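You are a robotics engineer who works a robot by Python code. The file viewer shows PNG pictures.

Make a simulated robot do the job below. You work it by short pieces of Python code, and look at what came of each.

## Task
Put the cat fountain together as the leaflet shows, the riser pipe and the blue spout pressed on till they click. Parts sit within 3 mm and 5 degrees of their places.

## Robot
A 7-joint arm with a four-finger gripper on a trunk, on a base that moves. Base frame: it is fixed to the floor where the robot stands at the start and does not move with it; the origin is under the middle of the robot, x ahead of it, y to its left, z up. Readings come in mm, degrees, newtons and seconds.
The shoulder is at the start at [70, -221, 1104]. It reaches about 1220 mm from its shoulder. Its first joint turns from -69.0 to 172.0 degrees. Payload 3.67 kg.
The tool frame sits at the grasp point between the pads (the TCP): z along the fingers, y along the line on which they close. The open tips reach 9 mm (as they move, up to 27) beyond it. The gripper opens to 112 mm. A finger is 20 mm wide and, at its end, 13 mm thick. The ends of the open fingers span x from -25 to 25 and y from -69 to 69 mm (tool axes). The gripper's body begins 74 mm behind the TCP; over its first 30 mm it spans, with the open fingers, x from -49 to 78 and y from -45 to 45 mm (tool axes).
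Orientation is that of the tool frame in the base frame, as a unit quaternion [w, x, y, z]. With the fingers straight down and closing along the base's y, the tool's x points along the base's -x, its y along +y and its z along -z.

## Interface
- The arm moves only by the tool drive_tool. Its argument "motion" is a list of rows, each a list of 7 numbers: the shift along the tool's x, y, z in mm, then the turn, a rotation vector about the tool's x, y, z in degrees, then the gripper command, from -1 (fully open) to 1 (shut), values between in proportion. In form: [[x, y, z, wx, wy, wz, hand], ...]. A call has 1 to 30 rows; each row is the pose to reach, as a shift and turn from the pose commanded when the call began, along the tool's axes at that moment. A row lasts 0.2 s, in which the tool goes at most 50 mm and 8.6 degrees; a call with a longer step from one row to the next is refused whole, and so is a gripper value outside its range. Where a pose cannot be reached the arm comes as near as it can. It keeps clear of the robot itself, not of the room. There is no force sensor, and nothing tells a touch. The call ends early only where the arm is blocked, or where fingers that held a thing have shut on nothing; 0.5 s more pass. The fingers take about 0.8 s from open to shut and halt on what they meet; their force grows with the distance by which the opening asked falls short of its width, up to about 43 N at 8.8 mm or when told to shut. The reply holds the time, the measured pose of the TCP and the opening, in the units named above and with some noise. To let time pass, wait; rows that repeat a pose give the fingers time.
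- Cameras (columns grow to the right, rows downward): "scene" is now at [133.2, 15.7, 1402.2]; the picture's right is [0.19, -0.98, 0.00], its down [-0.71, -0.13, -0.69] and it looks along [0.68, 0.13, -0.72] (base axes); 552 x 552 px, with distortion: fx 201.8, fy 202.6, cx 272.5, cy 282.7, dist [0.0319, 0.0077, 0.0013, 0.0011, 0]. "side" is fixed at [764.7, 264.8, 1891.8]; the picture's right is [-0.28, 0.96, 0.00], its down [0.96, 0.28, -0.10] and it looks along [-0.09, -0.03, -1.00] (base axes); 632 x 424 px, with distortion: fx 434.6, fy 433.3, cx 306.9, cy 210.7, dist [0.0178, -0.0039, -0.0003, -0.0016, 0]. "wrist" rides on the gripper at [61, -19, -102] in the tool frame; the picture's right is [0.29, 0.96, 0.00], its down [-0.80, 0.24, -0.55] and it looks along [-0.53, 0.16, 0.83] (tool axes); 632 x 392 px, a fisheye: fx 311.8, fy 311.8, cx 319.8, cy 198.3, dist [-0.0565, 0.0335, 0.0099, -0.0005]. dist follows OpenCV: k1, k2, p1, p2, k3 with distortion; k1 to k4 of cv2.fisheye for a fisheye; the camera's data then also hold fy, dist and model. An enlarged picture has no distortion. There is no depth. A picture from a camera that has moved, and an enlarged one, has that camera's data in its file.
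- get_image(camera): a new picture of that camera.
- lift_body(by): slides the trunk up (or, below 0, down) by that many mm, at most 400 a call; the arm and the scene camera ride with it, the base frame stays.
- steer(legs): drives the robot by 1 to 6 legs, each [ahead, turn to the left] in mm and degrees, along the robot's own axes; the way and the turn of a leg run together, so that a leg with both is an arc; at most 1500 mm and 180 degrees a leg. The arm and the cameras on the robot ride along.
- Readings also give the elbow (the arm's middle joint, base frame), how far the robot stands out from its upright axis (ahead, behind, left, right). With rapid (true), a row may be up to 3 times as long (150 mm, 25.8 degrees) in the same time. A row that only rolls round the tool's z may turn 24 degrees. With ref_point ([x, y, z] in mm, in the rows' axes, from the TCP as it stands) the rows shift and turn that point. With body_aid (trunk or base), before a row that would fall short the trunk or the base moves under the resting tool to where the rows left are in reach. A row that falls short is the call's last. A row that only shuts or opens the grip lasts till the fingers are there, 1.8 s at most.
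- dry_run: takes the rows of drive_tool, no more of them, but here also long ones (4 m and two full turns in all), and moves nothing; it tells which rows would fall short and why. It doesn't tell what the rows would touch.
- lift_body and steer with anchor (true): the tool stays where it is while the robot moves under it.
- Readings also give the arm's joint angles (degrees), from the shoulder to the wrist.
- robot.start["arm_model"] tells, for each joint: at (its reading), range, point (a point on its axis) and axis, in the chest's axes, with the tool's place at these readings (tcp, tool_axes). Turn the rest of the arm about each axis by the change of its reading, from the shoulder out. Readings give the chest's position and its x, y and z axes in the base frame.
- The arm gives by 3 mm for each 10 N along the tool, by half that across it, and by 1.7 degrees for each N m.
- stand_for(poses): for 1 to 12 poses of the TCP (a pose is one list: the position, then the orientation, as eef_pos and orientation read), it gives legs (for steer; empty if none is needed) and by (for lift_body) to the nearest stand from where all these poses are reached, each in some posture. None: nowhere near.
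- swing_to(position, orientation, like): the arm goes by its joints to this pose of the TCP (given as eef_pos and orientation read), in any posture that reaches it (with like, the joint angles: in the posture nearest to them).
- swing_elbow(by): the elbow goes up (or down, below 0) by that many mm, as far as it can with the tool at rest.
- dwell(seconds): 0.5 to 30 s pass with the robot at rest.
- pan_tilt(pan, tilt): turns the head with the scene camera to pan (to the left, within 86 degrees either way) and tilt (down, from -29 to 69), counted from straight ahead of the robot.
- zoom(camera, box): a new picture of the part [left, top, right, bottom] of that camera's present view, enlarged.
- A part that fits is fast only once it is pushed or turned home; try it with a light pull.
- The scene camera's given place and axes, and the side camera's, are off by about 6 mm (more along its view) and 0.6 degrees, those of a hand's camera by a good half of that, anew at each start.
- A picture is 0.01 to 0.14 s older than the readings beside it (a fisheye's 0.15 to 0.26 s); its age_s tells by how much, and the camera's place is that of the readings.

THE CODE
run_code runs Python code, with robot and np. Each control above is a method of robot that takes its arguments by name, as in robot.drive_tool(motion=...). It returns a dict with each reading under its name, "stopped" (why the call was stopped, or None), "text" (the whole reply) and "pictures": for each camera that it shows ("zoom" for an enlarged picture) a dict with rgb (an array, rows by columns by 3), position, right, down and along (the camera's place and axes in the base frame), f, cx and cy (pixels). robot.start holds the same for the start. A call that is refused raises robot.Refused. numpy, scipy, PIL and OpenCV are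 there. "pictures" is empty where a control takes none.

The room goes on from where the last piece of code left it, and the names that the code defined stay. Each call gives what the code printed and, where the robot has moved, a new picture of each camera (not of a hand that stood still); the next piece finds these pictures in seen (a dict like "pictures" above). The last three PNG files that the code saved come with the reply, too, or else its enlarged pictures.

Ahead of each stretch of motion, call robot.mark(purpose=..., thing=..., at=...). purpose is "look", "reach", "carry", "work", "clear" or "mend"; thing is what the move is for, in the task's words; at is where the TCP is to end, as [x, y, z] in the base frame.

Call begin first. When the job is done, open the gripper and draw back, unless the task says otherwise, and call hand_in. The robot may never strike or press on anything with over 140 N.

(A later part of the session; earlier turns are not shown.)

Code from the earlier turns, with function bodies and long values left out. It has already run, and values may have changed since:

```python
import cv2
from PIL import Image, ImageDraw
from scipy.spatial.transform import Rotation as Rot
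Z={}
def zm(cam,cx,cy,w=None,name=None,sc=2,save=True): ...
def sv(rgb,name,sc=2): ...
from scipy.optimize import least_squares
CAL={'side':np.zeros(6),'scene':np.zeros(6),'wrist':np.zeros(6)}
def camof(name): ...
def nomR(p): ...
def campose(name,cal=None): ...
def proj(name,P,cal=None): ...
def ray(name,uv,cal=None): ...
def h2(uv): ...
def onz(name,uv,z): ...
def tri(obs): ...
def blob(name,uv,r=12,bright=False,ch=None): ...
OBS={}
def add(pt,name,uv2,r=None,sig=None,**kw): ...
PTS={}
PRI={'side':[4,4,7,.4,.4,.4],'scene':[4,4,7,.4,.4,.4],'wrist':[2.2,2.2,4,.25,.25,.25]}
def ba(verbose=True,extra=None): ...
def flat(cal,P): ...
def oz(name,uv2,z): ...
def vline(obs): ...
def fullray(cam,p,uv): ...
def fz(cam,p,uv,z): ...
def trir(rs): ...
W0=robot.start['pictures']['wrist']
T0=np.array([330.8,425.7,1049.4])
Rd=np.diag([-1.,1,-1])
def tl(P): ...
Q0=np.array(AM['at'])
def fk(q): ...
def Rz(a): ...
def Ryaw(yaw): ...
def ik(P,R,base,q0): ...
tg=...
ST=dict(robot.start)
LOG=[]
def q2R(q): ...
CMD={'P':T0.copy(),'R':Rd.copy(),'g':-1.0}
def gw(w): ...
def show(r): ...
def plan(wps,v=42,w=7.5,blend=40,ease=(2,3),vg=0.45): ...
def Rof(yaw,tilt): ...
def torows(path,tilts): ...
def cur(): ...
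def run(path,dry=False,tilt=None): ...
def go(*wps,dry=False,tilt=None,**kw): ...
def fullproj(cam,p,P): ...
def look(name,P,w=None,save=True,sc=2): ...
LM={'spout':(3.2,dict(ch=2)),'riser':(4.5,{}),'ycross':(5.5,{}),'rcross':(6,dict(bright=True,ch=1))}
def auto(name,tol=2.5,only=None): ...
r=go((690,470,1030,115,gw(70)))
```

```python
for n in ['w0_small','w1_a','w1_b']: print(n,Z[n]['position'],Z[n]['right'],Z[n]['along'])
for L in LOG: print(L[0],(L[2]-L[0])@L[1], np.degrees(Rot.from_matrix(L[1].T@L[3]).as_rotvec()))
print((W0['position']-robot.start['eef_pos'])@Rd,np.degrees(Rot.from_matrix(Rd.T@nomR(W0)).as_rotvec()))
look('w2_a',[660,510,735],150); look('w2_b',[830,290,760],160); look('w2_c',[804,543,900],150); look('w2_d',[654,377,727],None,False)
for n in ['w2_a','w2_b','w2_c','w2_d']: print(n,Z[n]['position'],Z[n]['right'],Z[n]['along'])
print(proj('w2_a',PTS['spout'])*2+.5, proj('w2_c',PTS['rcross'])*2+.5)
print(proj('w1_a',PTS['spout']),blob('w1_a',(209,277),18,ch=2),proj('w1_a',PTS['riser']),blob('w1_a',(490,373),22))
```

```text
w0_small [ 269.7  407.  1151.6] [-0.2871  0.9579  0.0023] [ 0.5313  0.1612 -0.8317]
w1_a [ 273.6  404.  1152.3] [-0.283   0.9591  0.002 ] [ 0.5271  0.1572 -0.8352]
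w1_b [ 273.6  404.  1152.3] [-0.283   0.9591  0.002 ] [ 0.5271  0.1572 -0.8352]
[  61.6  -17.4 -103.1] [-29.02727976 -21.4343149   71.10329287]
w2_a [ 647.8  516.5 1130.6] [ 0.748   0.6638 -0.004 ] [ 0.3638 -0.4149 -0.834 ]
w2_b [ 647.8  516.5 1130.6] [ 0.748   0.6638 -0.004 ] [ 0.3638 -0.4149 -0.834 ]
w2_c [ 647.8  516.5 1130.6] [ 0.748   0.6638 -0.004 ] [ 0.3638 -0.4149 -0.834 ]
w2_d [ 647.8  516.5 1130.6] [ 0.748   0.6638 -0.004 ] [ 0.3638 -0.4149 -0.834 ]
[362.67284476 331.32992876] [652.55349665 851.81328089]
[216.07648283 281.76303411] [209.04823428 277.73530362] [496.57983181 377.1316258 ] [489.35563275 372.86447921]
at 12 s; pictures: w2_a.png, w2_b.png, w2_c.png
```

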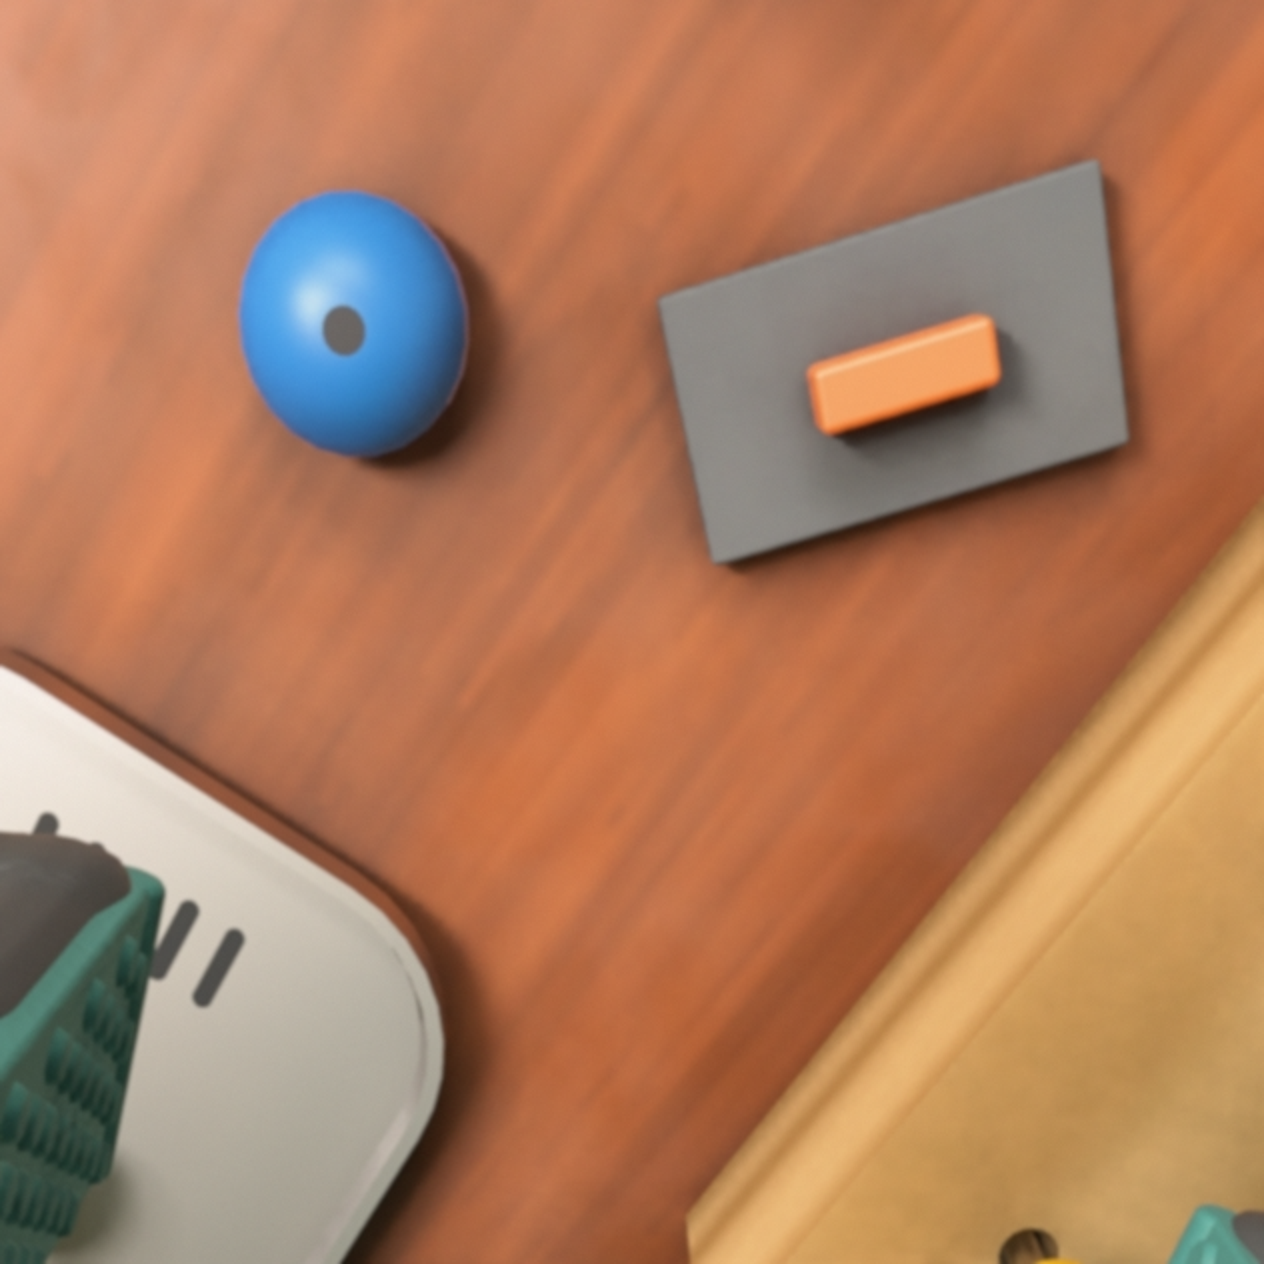

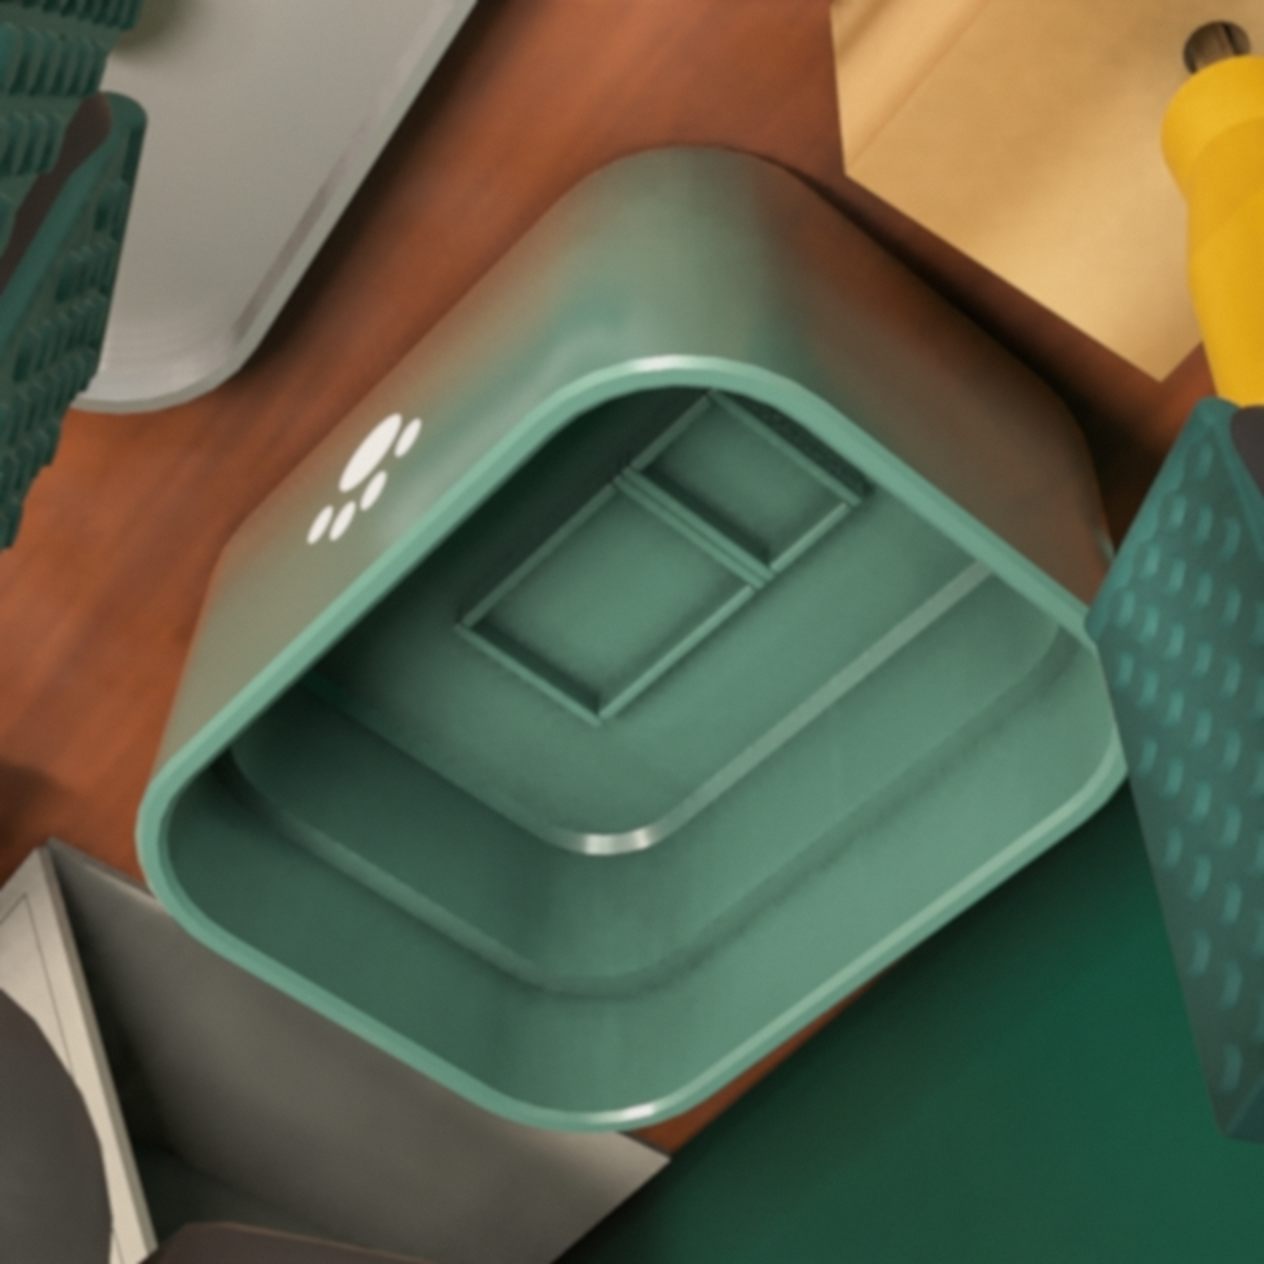

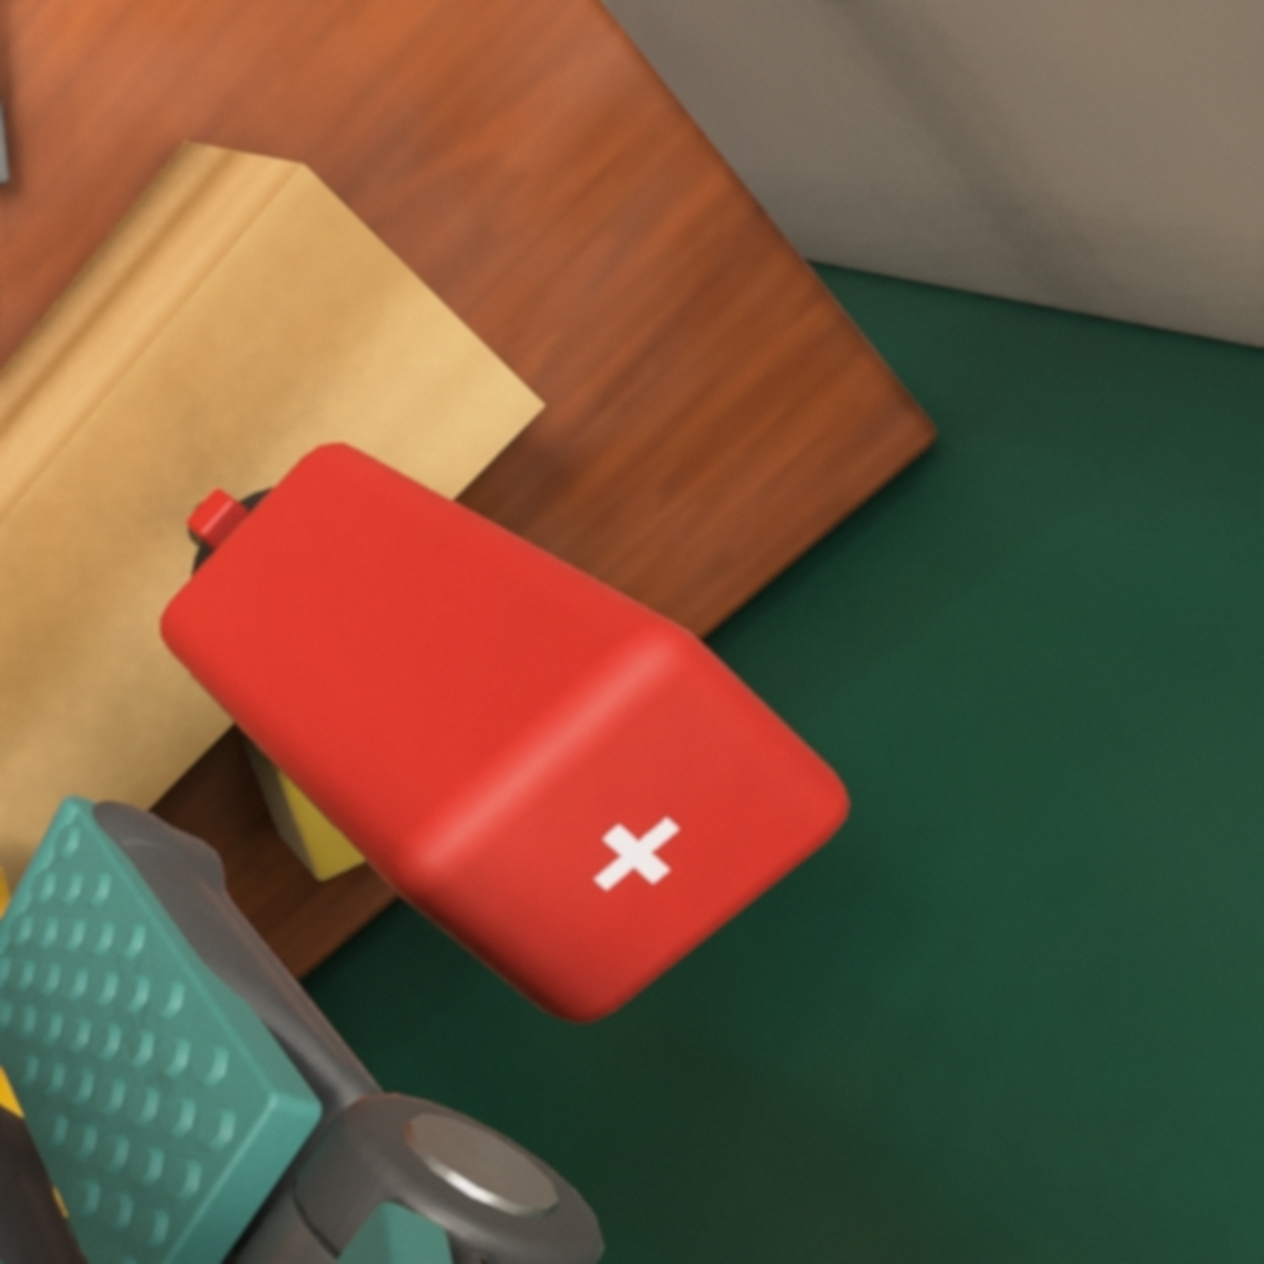

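```python
from scipy.sparse import lil_matrix
PER={}
def pid(name): return name.split('_')[0]
def campose(name,cal=None):
    p=Z[name]; cc=cal or CAL; c=cc[camof(name)]; R0=nomR(p)
    C=p['position']+R0@c[:3]; R=R0@Rot.from_rotvec(np.radians(c[3:6])).as_matrix()
    e=(cal.get('per',PER) if cal else PER).get(pid(name))
    if e is not None: C=C+e[:3]; R=Rot.from_rotvec(np.radians(e[3:])).as_matrix()@R
    return C,R
PSD={'w':np.array([.6,.6,.6,.12,.12,.12]),'h':np.array([.4,.4,.4,.04,.04,.04])}
PSDX={}
def ba(verbose=True,extra=flat):
    names=[k for k in OBS if len({pid(n) for n in OBS[k]})>=2]
    ims={}
    for i,k in enumerate(names):
        for n,(uv,s) in OBS[k].items(): ims.setdefault(n,[]).append((i,uv[0],uv[1],s))
    ims={n:np.array(v) for n,v in ims.items()}
    ps=sorted({pid(n) for n in ims if n[0]!='s'}); o=18+6*len(ps)
    x0=np.concatenate([CAL['side'],CAL['scene'],CAL['wrist']]+[PER.get(p,np.zeros(6)) for p in ps]+[PTS[k] if k in PTS else tri([(n,ob[0]) for n,ob in OBS[k].items()]) for k in names])
    def f(x):
        cal={'side':x[:6],'scene':x[6:12],'wrist':x[12:18]}; P=x[o:].reshape(-1,3)
        res=[cal[c]/PRI[c] for c in cal]
        cal['per']=dict(zip(ps,x[18:o].reshape(-1,6))); res+=[cal['per'][p]/PSDX.get(p,PSD[p[0]]) for p in ps]
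        for n,v in ims.items(): res.append(((proj(n,P[v[:,0].astype(int)],cal)-v[:,1:3])/v[:,3:4]).ravel())
        if extra: res.append(extra(cal,dict(zip(names,P))))
        return np.concatenate(res)
    s=least_squares(f,x0,x_scale='jac',max_nfev=4)
    s=least_squares(f,s.x,loss='soft_l1',f_scale=2.5,x_scale='jac',max_nfev=15)
    x=s.x; CAL.update({'side':x[:6],'scene':x[6:12],'wrist':x[12:18]}); P=x[o:].reshape(-1,3); PER.update(zip(ps,x[18:o].reshape(-1,6)))
    sd=np.sqrt(np.diag(np.linalg.inv(s.jac.T@s.jac))); PTS.update(zip(names,P))
    print('cost',round(s.cost,1))
    for j,c in enumerate(CAL): print(c,CAL[c].round(2),'sd',sd[6*j:6*j+6].round(2))
    for p in ps: print(p,PER[p].round(2))
    for i,k in enumerate(names):
        e={n:float(np.linalg.norm(proj(n,P[i])-ob[0]).round(1)) for n,ob in OBS[k].items()}
        if verbose or any(e[n]>3*OBS[k][n][1] for n in e): print(k,P[i].round(1),'sd',sd[o+3*i:o+3+3*i].round(1),e)
auto('w1_a',4);auto('w1_b',4)
add('spout','w2_a',(344,330),18,ch=2); add('rcross','w2_c',(636,853),30,bright=True,ch=1,sig=.5); add('lidL4','w2_a',(218,967),26)
add('blkA','w2_c',(304,164));add('blkAb','w2_c',(186,141));add('blkB','w2_b',(846,174));add('blkC','w2_b',(1161,382))
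add('f1a','w2_a',(657,299));add('f1b','w2_a',(1098,158));add('f1c','w2_a',(1129,441));add('f1d','w2_a',(713,565))
add('f1a','s_small',(586,458));add('f1b','s_small',(768,659));add('f1c','s_small',(655,759));add('f1d','s_small',(474,558))
add('f1a','w0_small',(539,663));add('f1b','w0_small',(818,906));add('f1c','w0_small',(630,1014));add('f1d','w0_small',(347,779))
add('paw','w2_b',(371,452),28,bright=True,ch=0,sig=.5);add('paw','h_basin',(656,540),20,bright=True,ch=0);add('paw','h1_lid',(858,394),20,bright=True,ch=0)
ba()
```

```text
w1_a {'spout': 2.58, 'riser': 2.39}
w1_b {'lidL0': 2.7, 'lidR0': 2.94, 'lidL1': 2.69, 'lidR1': 2.95, 'lidL2': 2.73, 'lidR2': 2.91, 'lidL3': 2.71, 'lidR3': 2.96, 'lidL4': 2.69, 'lidR4': 2.93}
cost 15.2
side [-2.15 -1.46  2.67 -0.19  0.05  0.27] sd [1.66 2.09 4.11 0.11 0.07 0.17]
scene [-2.93  0.64  0.63 -0.16  0.33  0.18] sd [1.67 2.13 2.78 0.09 0.14 0.13]
wrist [-0.22 -0.38 -2.57  0.09 -0.02 -0.52] sd [1.53 1.71 2.39 0.09 0.12 0.16]
h [-0.08  0.07  0.03  0.01  0.01  0.  ]
h1 [ 0.06 -0.05 -0.04 -0.01 -0.   -0.01]
w0 [-0.06 -0.37  0.4  -0.12  0.05  0.03]
w1 [ 0.1   0.27 -0.02  0.06 -0.04  0.12]
w2 [ 0.01  0.11 -0.35 -0.   -0.   -0.08]
spout [623.9 481.9 745.4] sd [1.4 1.6 3.2] {'s_small': 0.0, 'h_small': 0.1, 'w0_small': 0.1, 'h1_lid': 0.0, 'w1_a': 0.0, 'w2_a': 0.1}
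riser [577.2 549.7 811.6] sd [1.5 1.8 3. ] {'s_small': 0.2, 'h_small': 0.1, 'w0_small': 0.1, 'w1_a': 0.1}
lidhole [661.2 316.6 752.2] sd [1.2 1.1 3.2] {'s_lid': 0.0, 'w0_lid': 0.0, 'h_basin': 0.1}
lidL0 [631.9 372.8 729.5] sd [1.2 1.2 3.2] {'s_lid': 0.0, 'h_basin': 0.0, 'w0_lid': 0.0, 'h1_lid': 0.0, 'w1_b': 0.0}
lidL1 [641.8 374.4 729.5] sd [1.3 1.3 3.2] {'s_lid': 0.0, 'h_basin': 0.0, 'w0_lid': 0.1, 'h1_lid': 0.1, 'w1_b': 0.0}
lidL2 [651.7 376.  729.5] sd [1.3 1.3 3.2] {'s_lid': 0.0, 'h_basin': 0.1, 'w0_lid': 0.0, 'h1_lid': 0.1, 'w1_b': 0.0}
lidL3 [661.6 377.5 729.5] sd [1.3 1.3 3.2] {'s_lid': 0.1, 'h_basin': 0.1, 'w0_lid': 0.1, 'h1_lid': 0.1, 'w1_b': 0.0}
lidL4 [671.5 379.1 729.5] sd [1.3 1.3 3.2] {'s_lid': 0.1, 'h_basin': 0.2, 'w0_lid': 0.0, 'h1_lid': 0.0, 'w1_b': 0.1, 'w2_a': 0.0}
lidR0 [650.8 253.9 729.5] sd [1.1 1.  3.2] {'s_lid': 0.1, 'h_basin': 0.1, 'h1_lid': 0.0, 'w1_b': 0.0}
lidR1 [660.7 255.5 729.5] sd [1.2 1.  3.2] {'s_lid': 0.0, 'h_basin': 0.1, 'w0_lid': 0.1, 'h1_lid': 0.1, 'w1_b': 0.1}
lidR2 [670.6 257.  729.5] sd [1.2 1.1 3.2] {'s_lid': 0.1, 'h_basin': 0.2, 'w0_lid': 0.0, 'h1_lid': 0.0, 'w1_b': 0.0}
lidR3 [680.5 258.6 729.5] sd [1.2 1.1 3.2] {'s_lid': 0.1, 'h_basin': 0.1, 'w0_lid': 0.1, 'h1_lid': 0.1, 'w1_b': 0.1}
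lidR4 [690.4 260.2 729.5] sd [1.2 1.1 3.2] {'s_lid': 0.1, 'h_basin': 0.3, 'w0_lid': 0.1, 'h1_lid': 0.0, 'w1_b': 0.0}
t0 [ 632.3 -252.4  723.5] sd [1.6 2.2 3.3] {'s_tray': 0.1, 'h_tray': 0.1, 'w0_tray': 0.1}
t1 [ 638.8 -196.6  723.5] sd [1.5 2.  3.3] {'s_tray': 0.0, 'h_tray': 0.1}
t2 [ 656.2 -255.2  723.5] sd [1.7 2.2 3.3] {'s_tray': 0.0, 'h_tray': 0.1, 'w0_tray': 0.0}
t3 [ 662.8 -199.4  723.5] sd [1.6 2.  3.3] {'s_tray': 0.1, 'h_tray': 0.1}
t4 [ 749.8 -266.2  723.5] sd [1.9 2.3 3.3] {'s_tray': 0.1, 'h_tray': 0.0, 'w0_tray': 0.0}
t5 [ 756.3 -210.4  723.6] sd [1.8 2.1 3.3] {'s_tray': 0.0, 'h_tray': 0.2, 'w0_tray': 0.2}
t6 [ 732.4 -207.6  723.6] sd [1.7 2.1 3.3] {'s_tray': 0.0, 'h_tray': 0.2, 'w0_tray': 0.1}
t7 [ 661.5 -210.5  723.5] sd [1.6 2.  3.3] {'s_tray': 0.1, 'h_tray': 0.1, 'w0_tray': 0.1}
ycross [809.3 454.1 916. ] sd [1.8 1.7 2.8] {'s_sponge': 0.0, 'h_basin': 0.0, 'h1_lid': 0.0}
blkA [759.  589.9 789.9] sd [1.9 2.1 3.2] {'s_sponge': 0.1, 'h_small': 0.5, 'w2_c': 0.2}
blkB [780.  400.3 789.5] sd [1.7 1.5 3.2] {'s_sponge': 1.2, 'h_basin': 0.4, 'w2_b': 0.8}
blkC [850.  408.3 789.6] sd [1.9 1.7 3.2] {'s_sponge': 0.3, 'h_basin': 0.5, 'w2_b': 0.3}
blkBb [780.3 401.  719.3] sd [1.7 1.5 3.3] {'s_sponge': 0.7, 'h_basin': 0.2, 'w0_lid': 0.4}
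blkAb [759.7 590.3 718.5] sd [2.  2.1 3.4] {'h_small': 0.1, 'w0_small': 0.1, 'w2_c': 0.2}
rcross [801.1 541.6 946.1] sd [1.9 1.9 2.8] {'s_sponge': 0.1, 'h_tools': 0.1, 'w2_c': 0.1}
f1a [659.5 519.4 728.6] sd [1.6 1.8 3.3] {'w2_a': 0.5, 's_small': 0.8, 'w0_small': 0.6}
f1b [699.5 581.4 728.3] sd [1.8 2.  3.3] {'w2_a': 0.1, 's_small': 0.1, 'w0_small': 0.2}
f1c [734.6 558.8 728.6] sd [1.8 2.  3.3] {'w2_a': 0.2, 's_small': 0.9, 'w0_small': 0.4}
f1d [694.7 496.7 728. ] sd [1.6 1.7 3.3] {'w2_a': 0.6, 's_small': 0.7, 'w0_small': 0.7}
paw [765.9 281.1 756.8] sd [1.5 1.3 3.2] {'w2_b': 0.0, 'h_basin': 0.0, 'h1_lid': 0.0}
at 12 s; pictures: none, as the robot has not moved
```

```python
ZT=719
wc,_=vline([('s_wall',(296,459)),('s_wall',(785,840)),('h_tools',(146,126)),('h_tools',(411,768)),('w2_c',(808,259)),('w2_c',(1262,347))]);print(wc,_)
print('table back',[oz('s_sponge',u,ZT).round(1) for u in [(0,697),(715,840)]],oz('w2_c',(938,436),ZT))
sp=np.array([oz('s_sponge',u,746) for u in [(560,541),(631,585),(561,700),(490,656)]]);print(sp.round(1),sp.mean(0))
print('corner tri',tri([('s_sponge',h2((490,656))),('w2_c',h2((320,883)))]))
LOG[:]=[(np.array(robot.start['eef_pos']),Rd,W0['position'],nomR(W0)),(np.array(ST['eef_pos']),q2R(ST['orientation']),Z['w2_a']['position'],nomR(Z['w2_a']))]
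def mount():
    return np.mean([(L[2]-L[0])@L[1] for L in LOG],0), Rot.from_matrix([L[1].T@L[3] for L in LOG]).mean().as_matrix()
def decomp(R,near=0):
    z=R[:,2]; t=np.cross([0,0,-1.],z); Rt=Rot.from_rotvec(t).as_matrix(); x=Rt.T@R[:,0]; y=np.degrees(np.arctan2(x[1],x[0]))
    return (y-near+180)%360-180+near,np.degrees(t)
def log():
    p=robot.get_image(camera='wrist')['pictures']['wrist']; LOG.append((np.array(ST['eef_pos']),q2R(ST['orientation']),p['position'],nomR(p)))
    m,Rm=mount(); R=nomR(p)@Rm.T; P=p['position']-R@m; y,t=decomp(R,CMD['yaw']); L=LOG[-1]
    print('cam-derived tcp',P.round(1),'yaw %.2f'%y,'tilt',t.round(2),'| cmd',CMD['P'].round(1),'%.2f'%CMD['yaw'],'| mount now',((L[2]-L[0])@L[1]).round(1))
    return P,R
def resync(P,R):
    y,t=decomp(R,CMD['yaw']); CMD.update(P=np.array(P,float),R=Rof(y,t),yaw=y,tilt=t)
resync(ST['eef_pos'],Rof(114.8,np.degrees(np.cross([0,0,-1.],[-0.0055,-0.001,-1]))))
robot.mark(purpose='reach',thing='yellow sponge',at=[899,525,755])
r=go((893,525,1022,76,gw(50)),(895,525,935,74.4,gw(50)),blend=45); log()
```

```text
[943.91409678 709.36696728] [ 0.2 -0.3  0.7 -0.4 -0.2 -0.1]
table back [array([964., 390., 719.]), array([947.1, 587.1, 719. ])] [941.59824293 672.73692764 719.        ]
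[[878.9 520.  746. ]
 [884.9 541.2 746. ]
 [919.  530.9 746. ]
 [913.1 509.8 746. ]] [898.98347967 525.46245346 746.        ]
corner tri [912.56845307 508.7852997  749.46880789]
stopped None | t 14.8 pos [894.9, 526.2, 937.1] yaw 74.47 z [-0.0068  0.0024 -1.    ] w 48.7 | q [111.6, 33.7, 58.6, 75.5, 113.0, 77.0, 6.2] elbow [786.0, 66.4, 1251.9] chest [95.5, 39.5, 1104.1]
["joints allow a turn about the tool's z of: [190.0, -180.0]"]
cam-derived tcp [894.1 526.2 937. ] yaw 74.46 tilt [0.15 0.55 0.  ] | cmd [895. 525. 935.] 74.40 | mount now [  61.5  -18.5 -103.2]
at 15 s; pictures: scene, wrist, side
```

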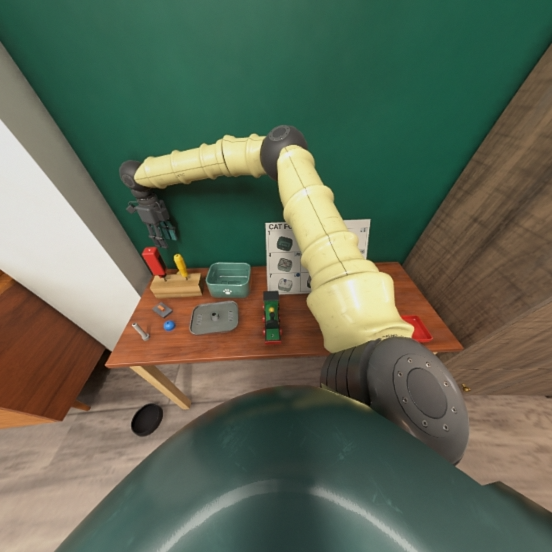

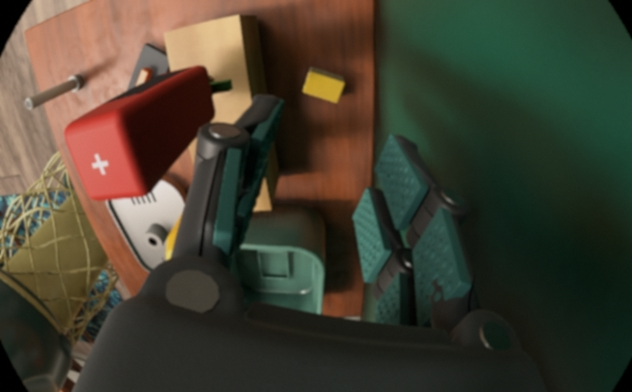

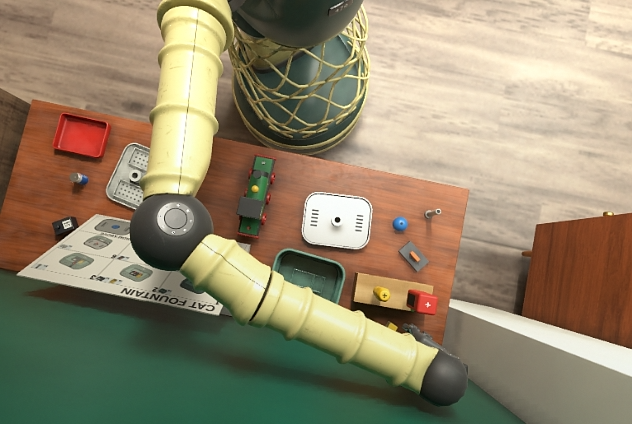

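```python
look('w3_r',PTS['rcross'],None,False);look('w3_p',PTS['riser'],None,False);look('w3_l',[655,350,730],None,False)
for n in ['w3_r','w3_p','w3_l']: auto(n,4)
look('w3_s',[899,525,745]); look('w3_f',[895,525,925],230); look('h1_g3',[895,525,1010])
```

```text
w3_r {'rcross': 1.88}
w3_p {}
w3_l {}
at 15 s; pictures: w3_s.png, w3_f.png, h1_g3.png
```

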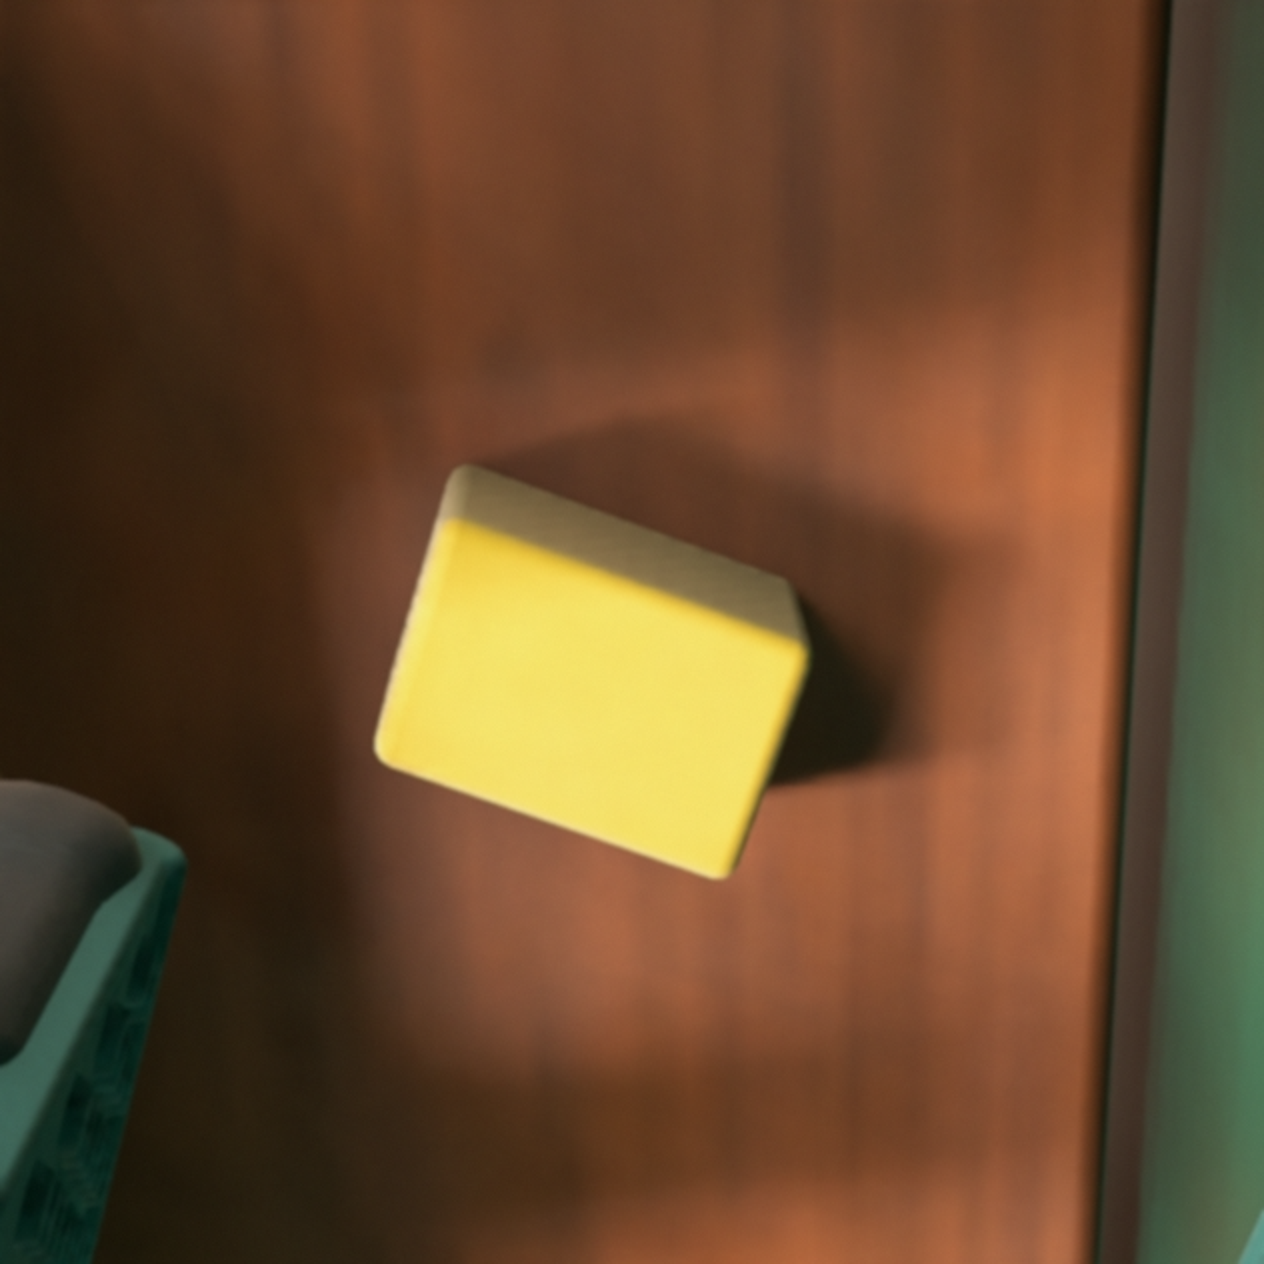

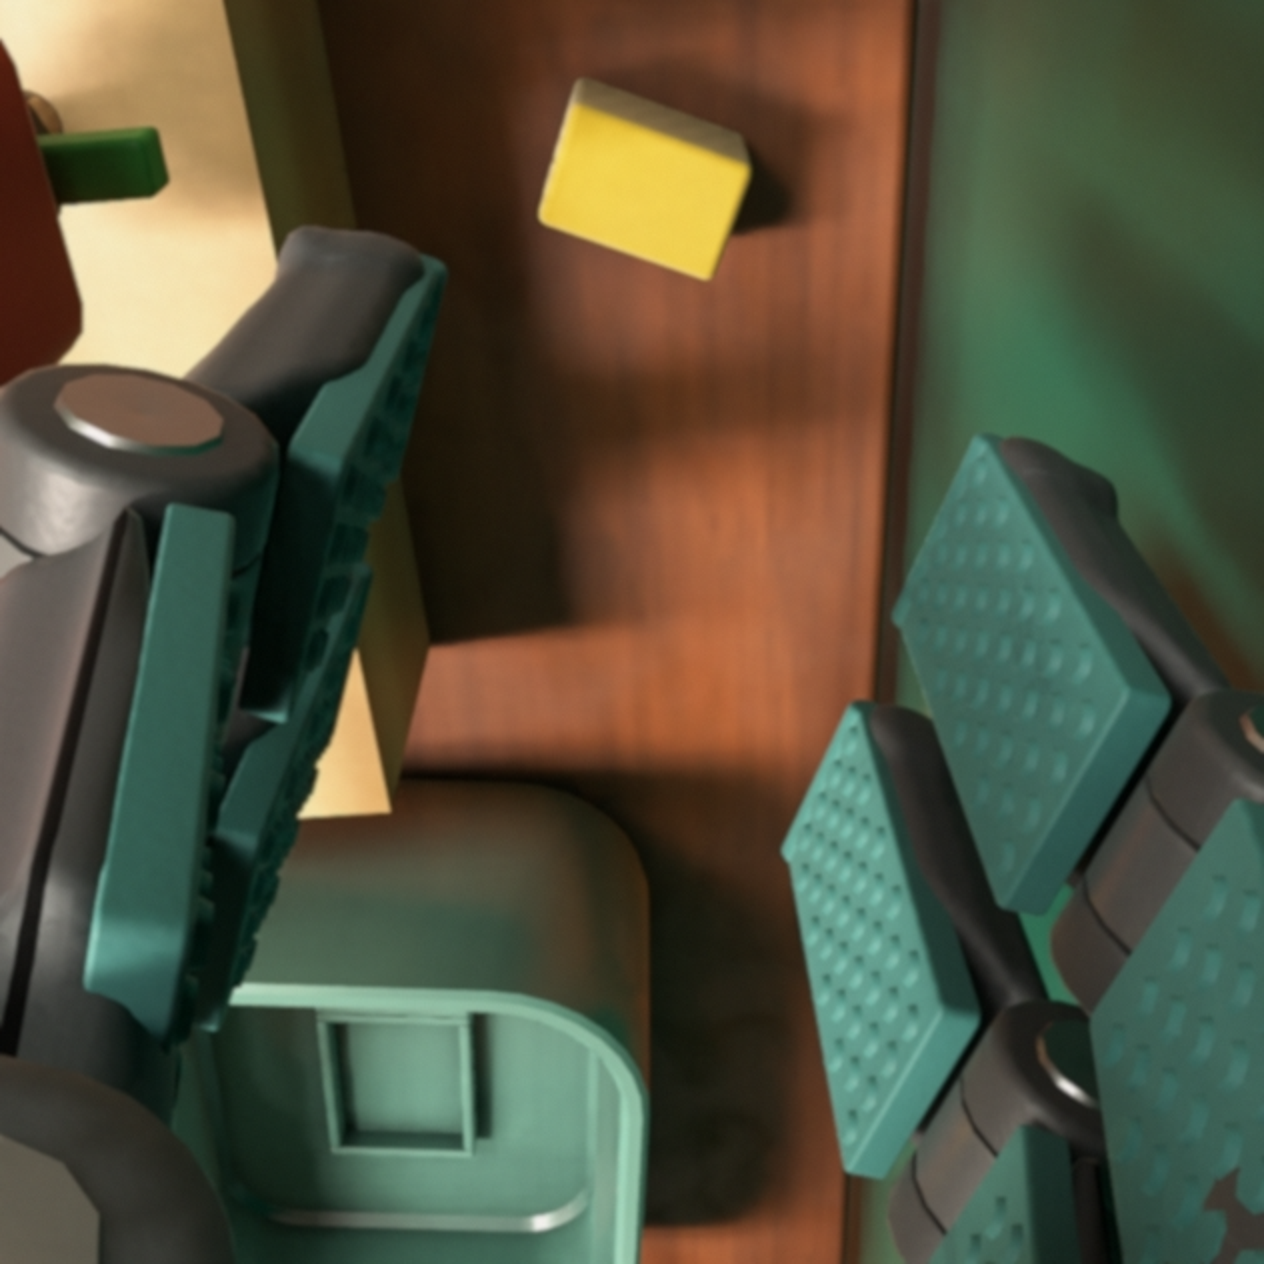

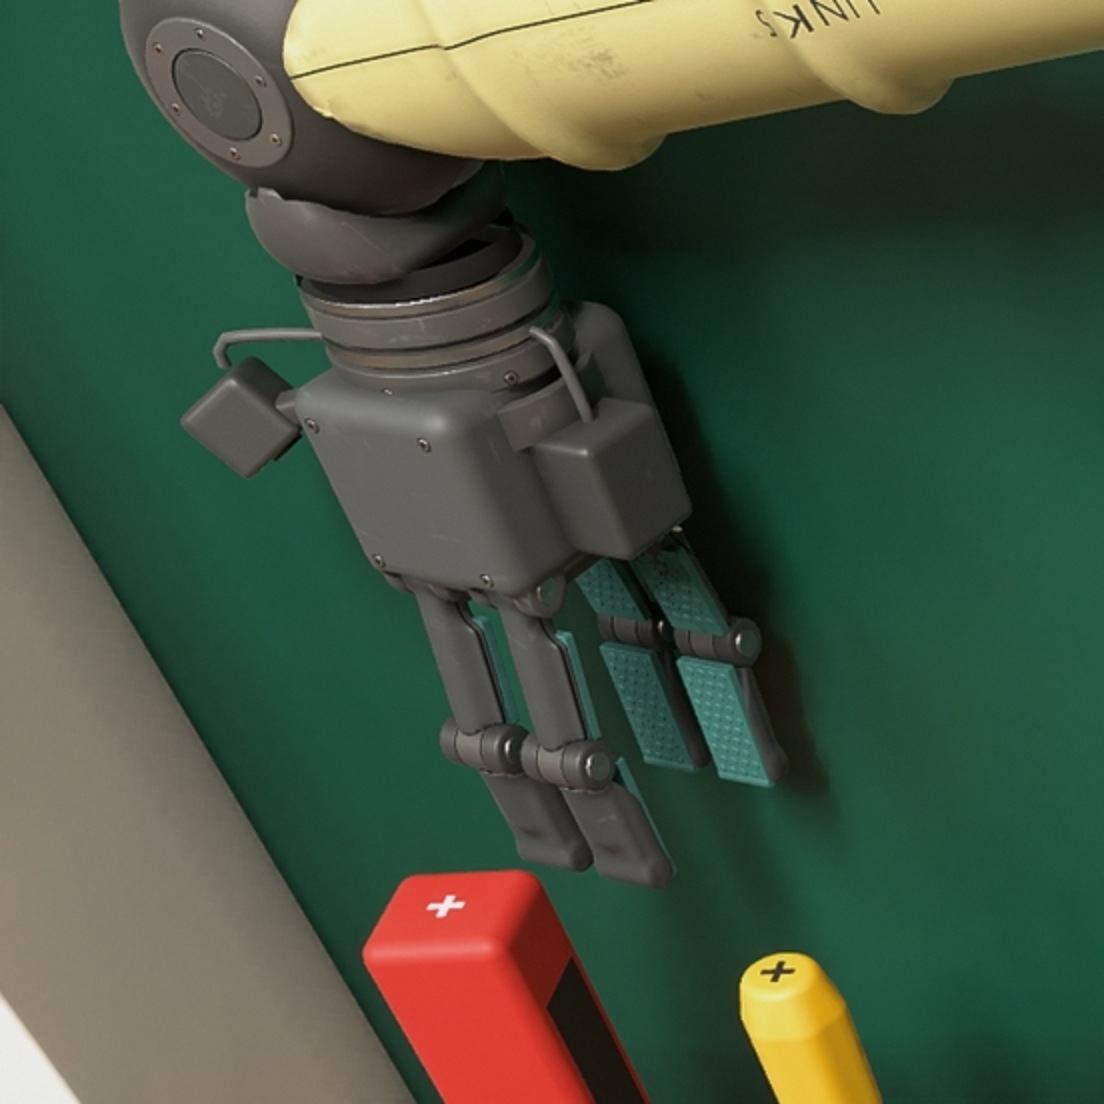

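```python
def overlay(name,curves=(),pts=(),sc=2,out=None,crop=None,gain=1):
    im=cv2.resize(np.clip(Z[name]['rgb'].astype(float)*gain,0,255).astype(np.uint8),None,fx=sc,fy=sc,interpolation=cv2.INTER_CUBIC)
    cols=[(255,0,0),(0,255,255),(255,255,0),(255,0,255)]
    for i,c in enumerate(curves):
        for cc in (c.values() if isinstance(c,dict) else [c]):
            uv=(proj(name,cc)+.5)*sc-.5
            cv2.polylines(im,[np.round(np.clip(uv,-9000,9000)*16).astype(np.int32)],False,cols[i%4],1,cv2.LINE_AA,4)
    for P in pts:
        uv=((proj(name,P) if len(P)==3 else np.array(P))+.5)*sc-.5
        if abs(uv).max()<5000: cv2.circle(im,tuple(int(x) for x in np.round(uv*16)),32,(0,255,0),-1,cv2.LINE_AA,4)
    if crop: im=im[crop[1]:crop[3],crop[0]:crop[2]]
    if out is not False: Image.fromarray(im).save((out or 'o_'+name)+'.png')
    return im
a=overlay('w3_p',pts=[PTS['riser']],out=False,sc=1);b=overlay('w3_l',pts=list(PTS.values()),out=False,sc=1)
Image.fromarray(np.hstack([a,b])).save('a.png')
look('w3_k',[790,595,790],130)
```

```text
at 15 s; pictures: a.png, w3_k.png
```

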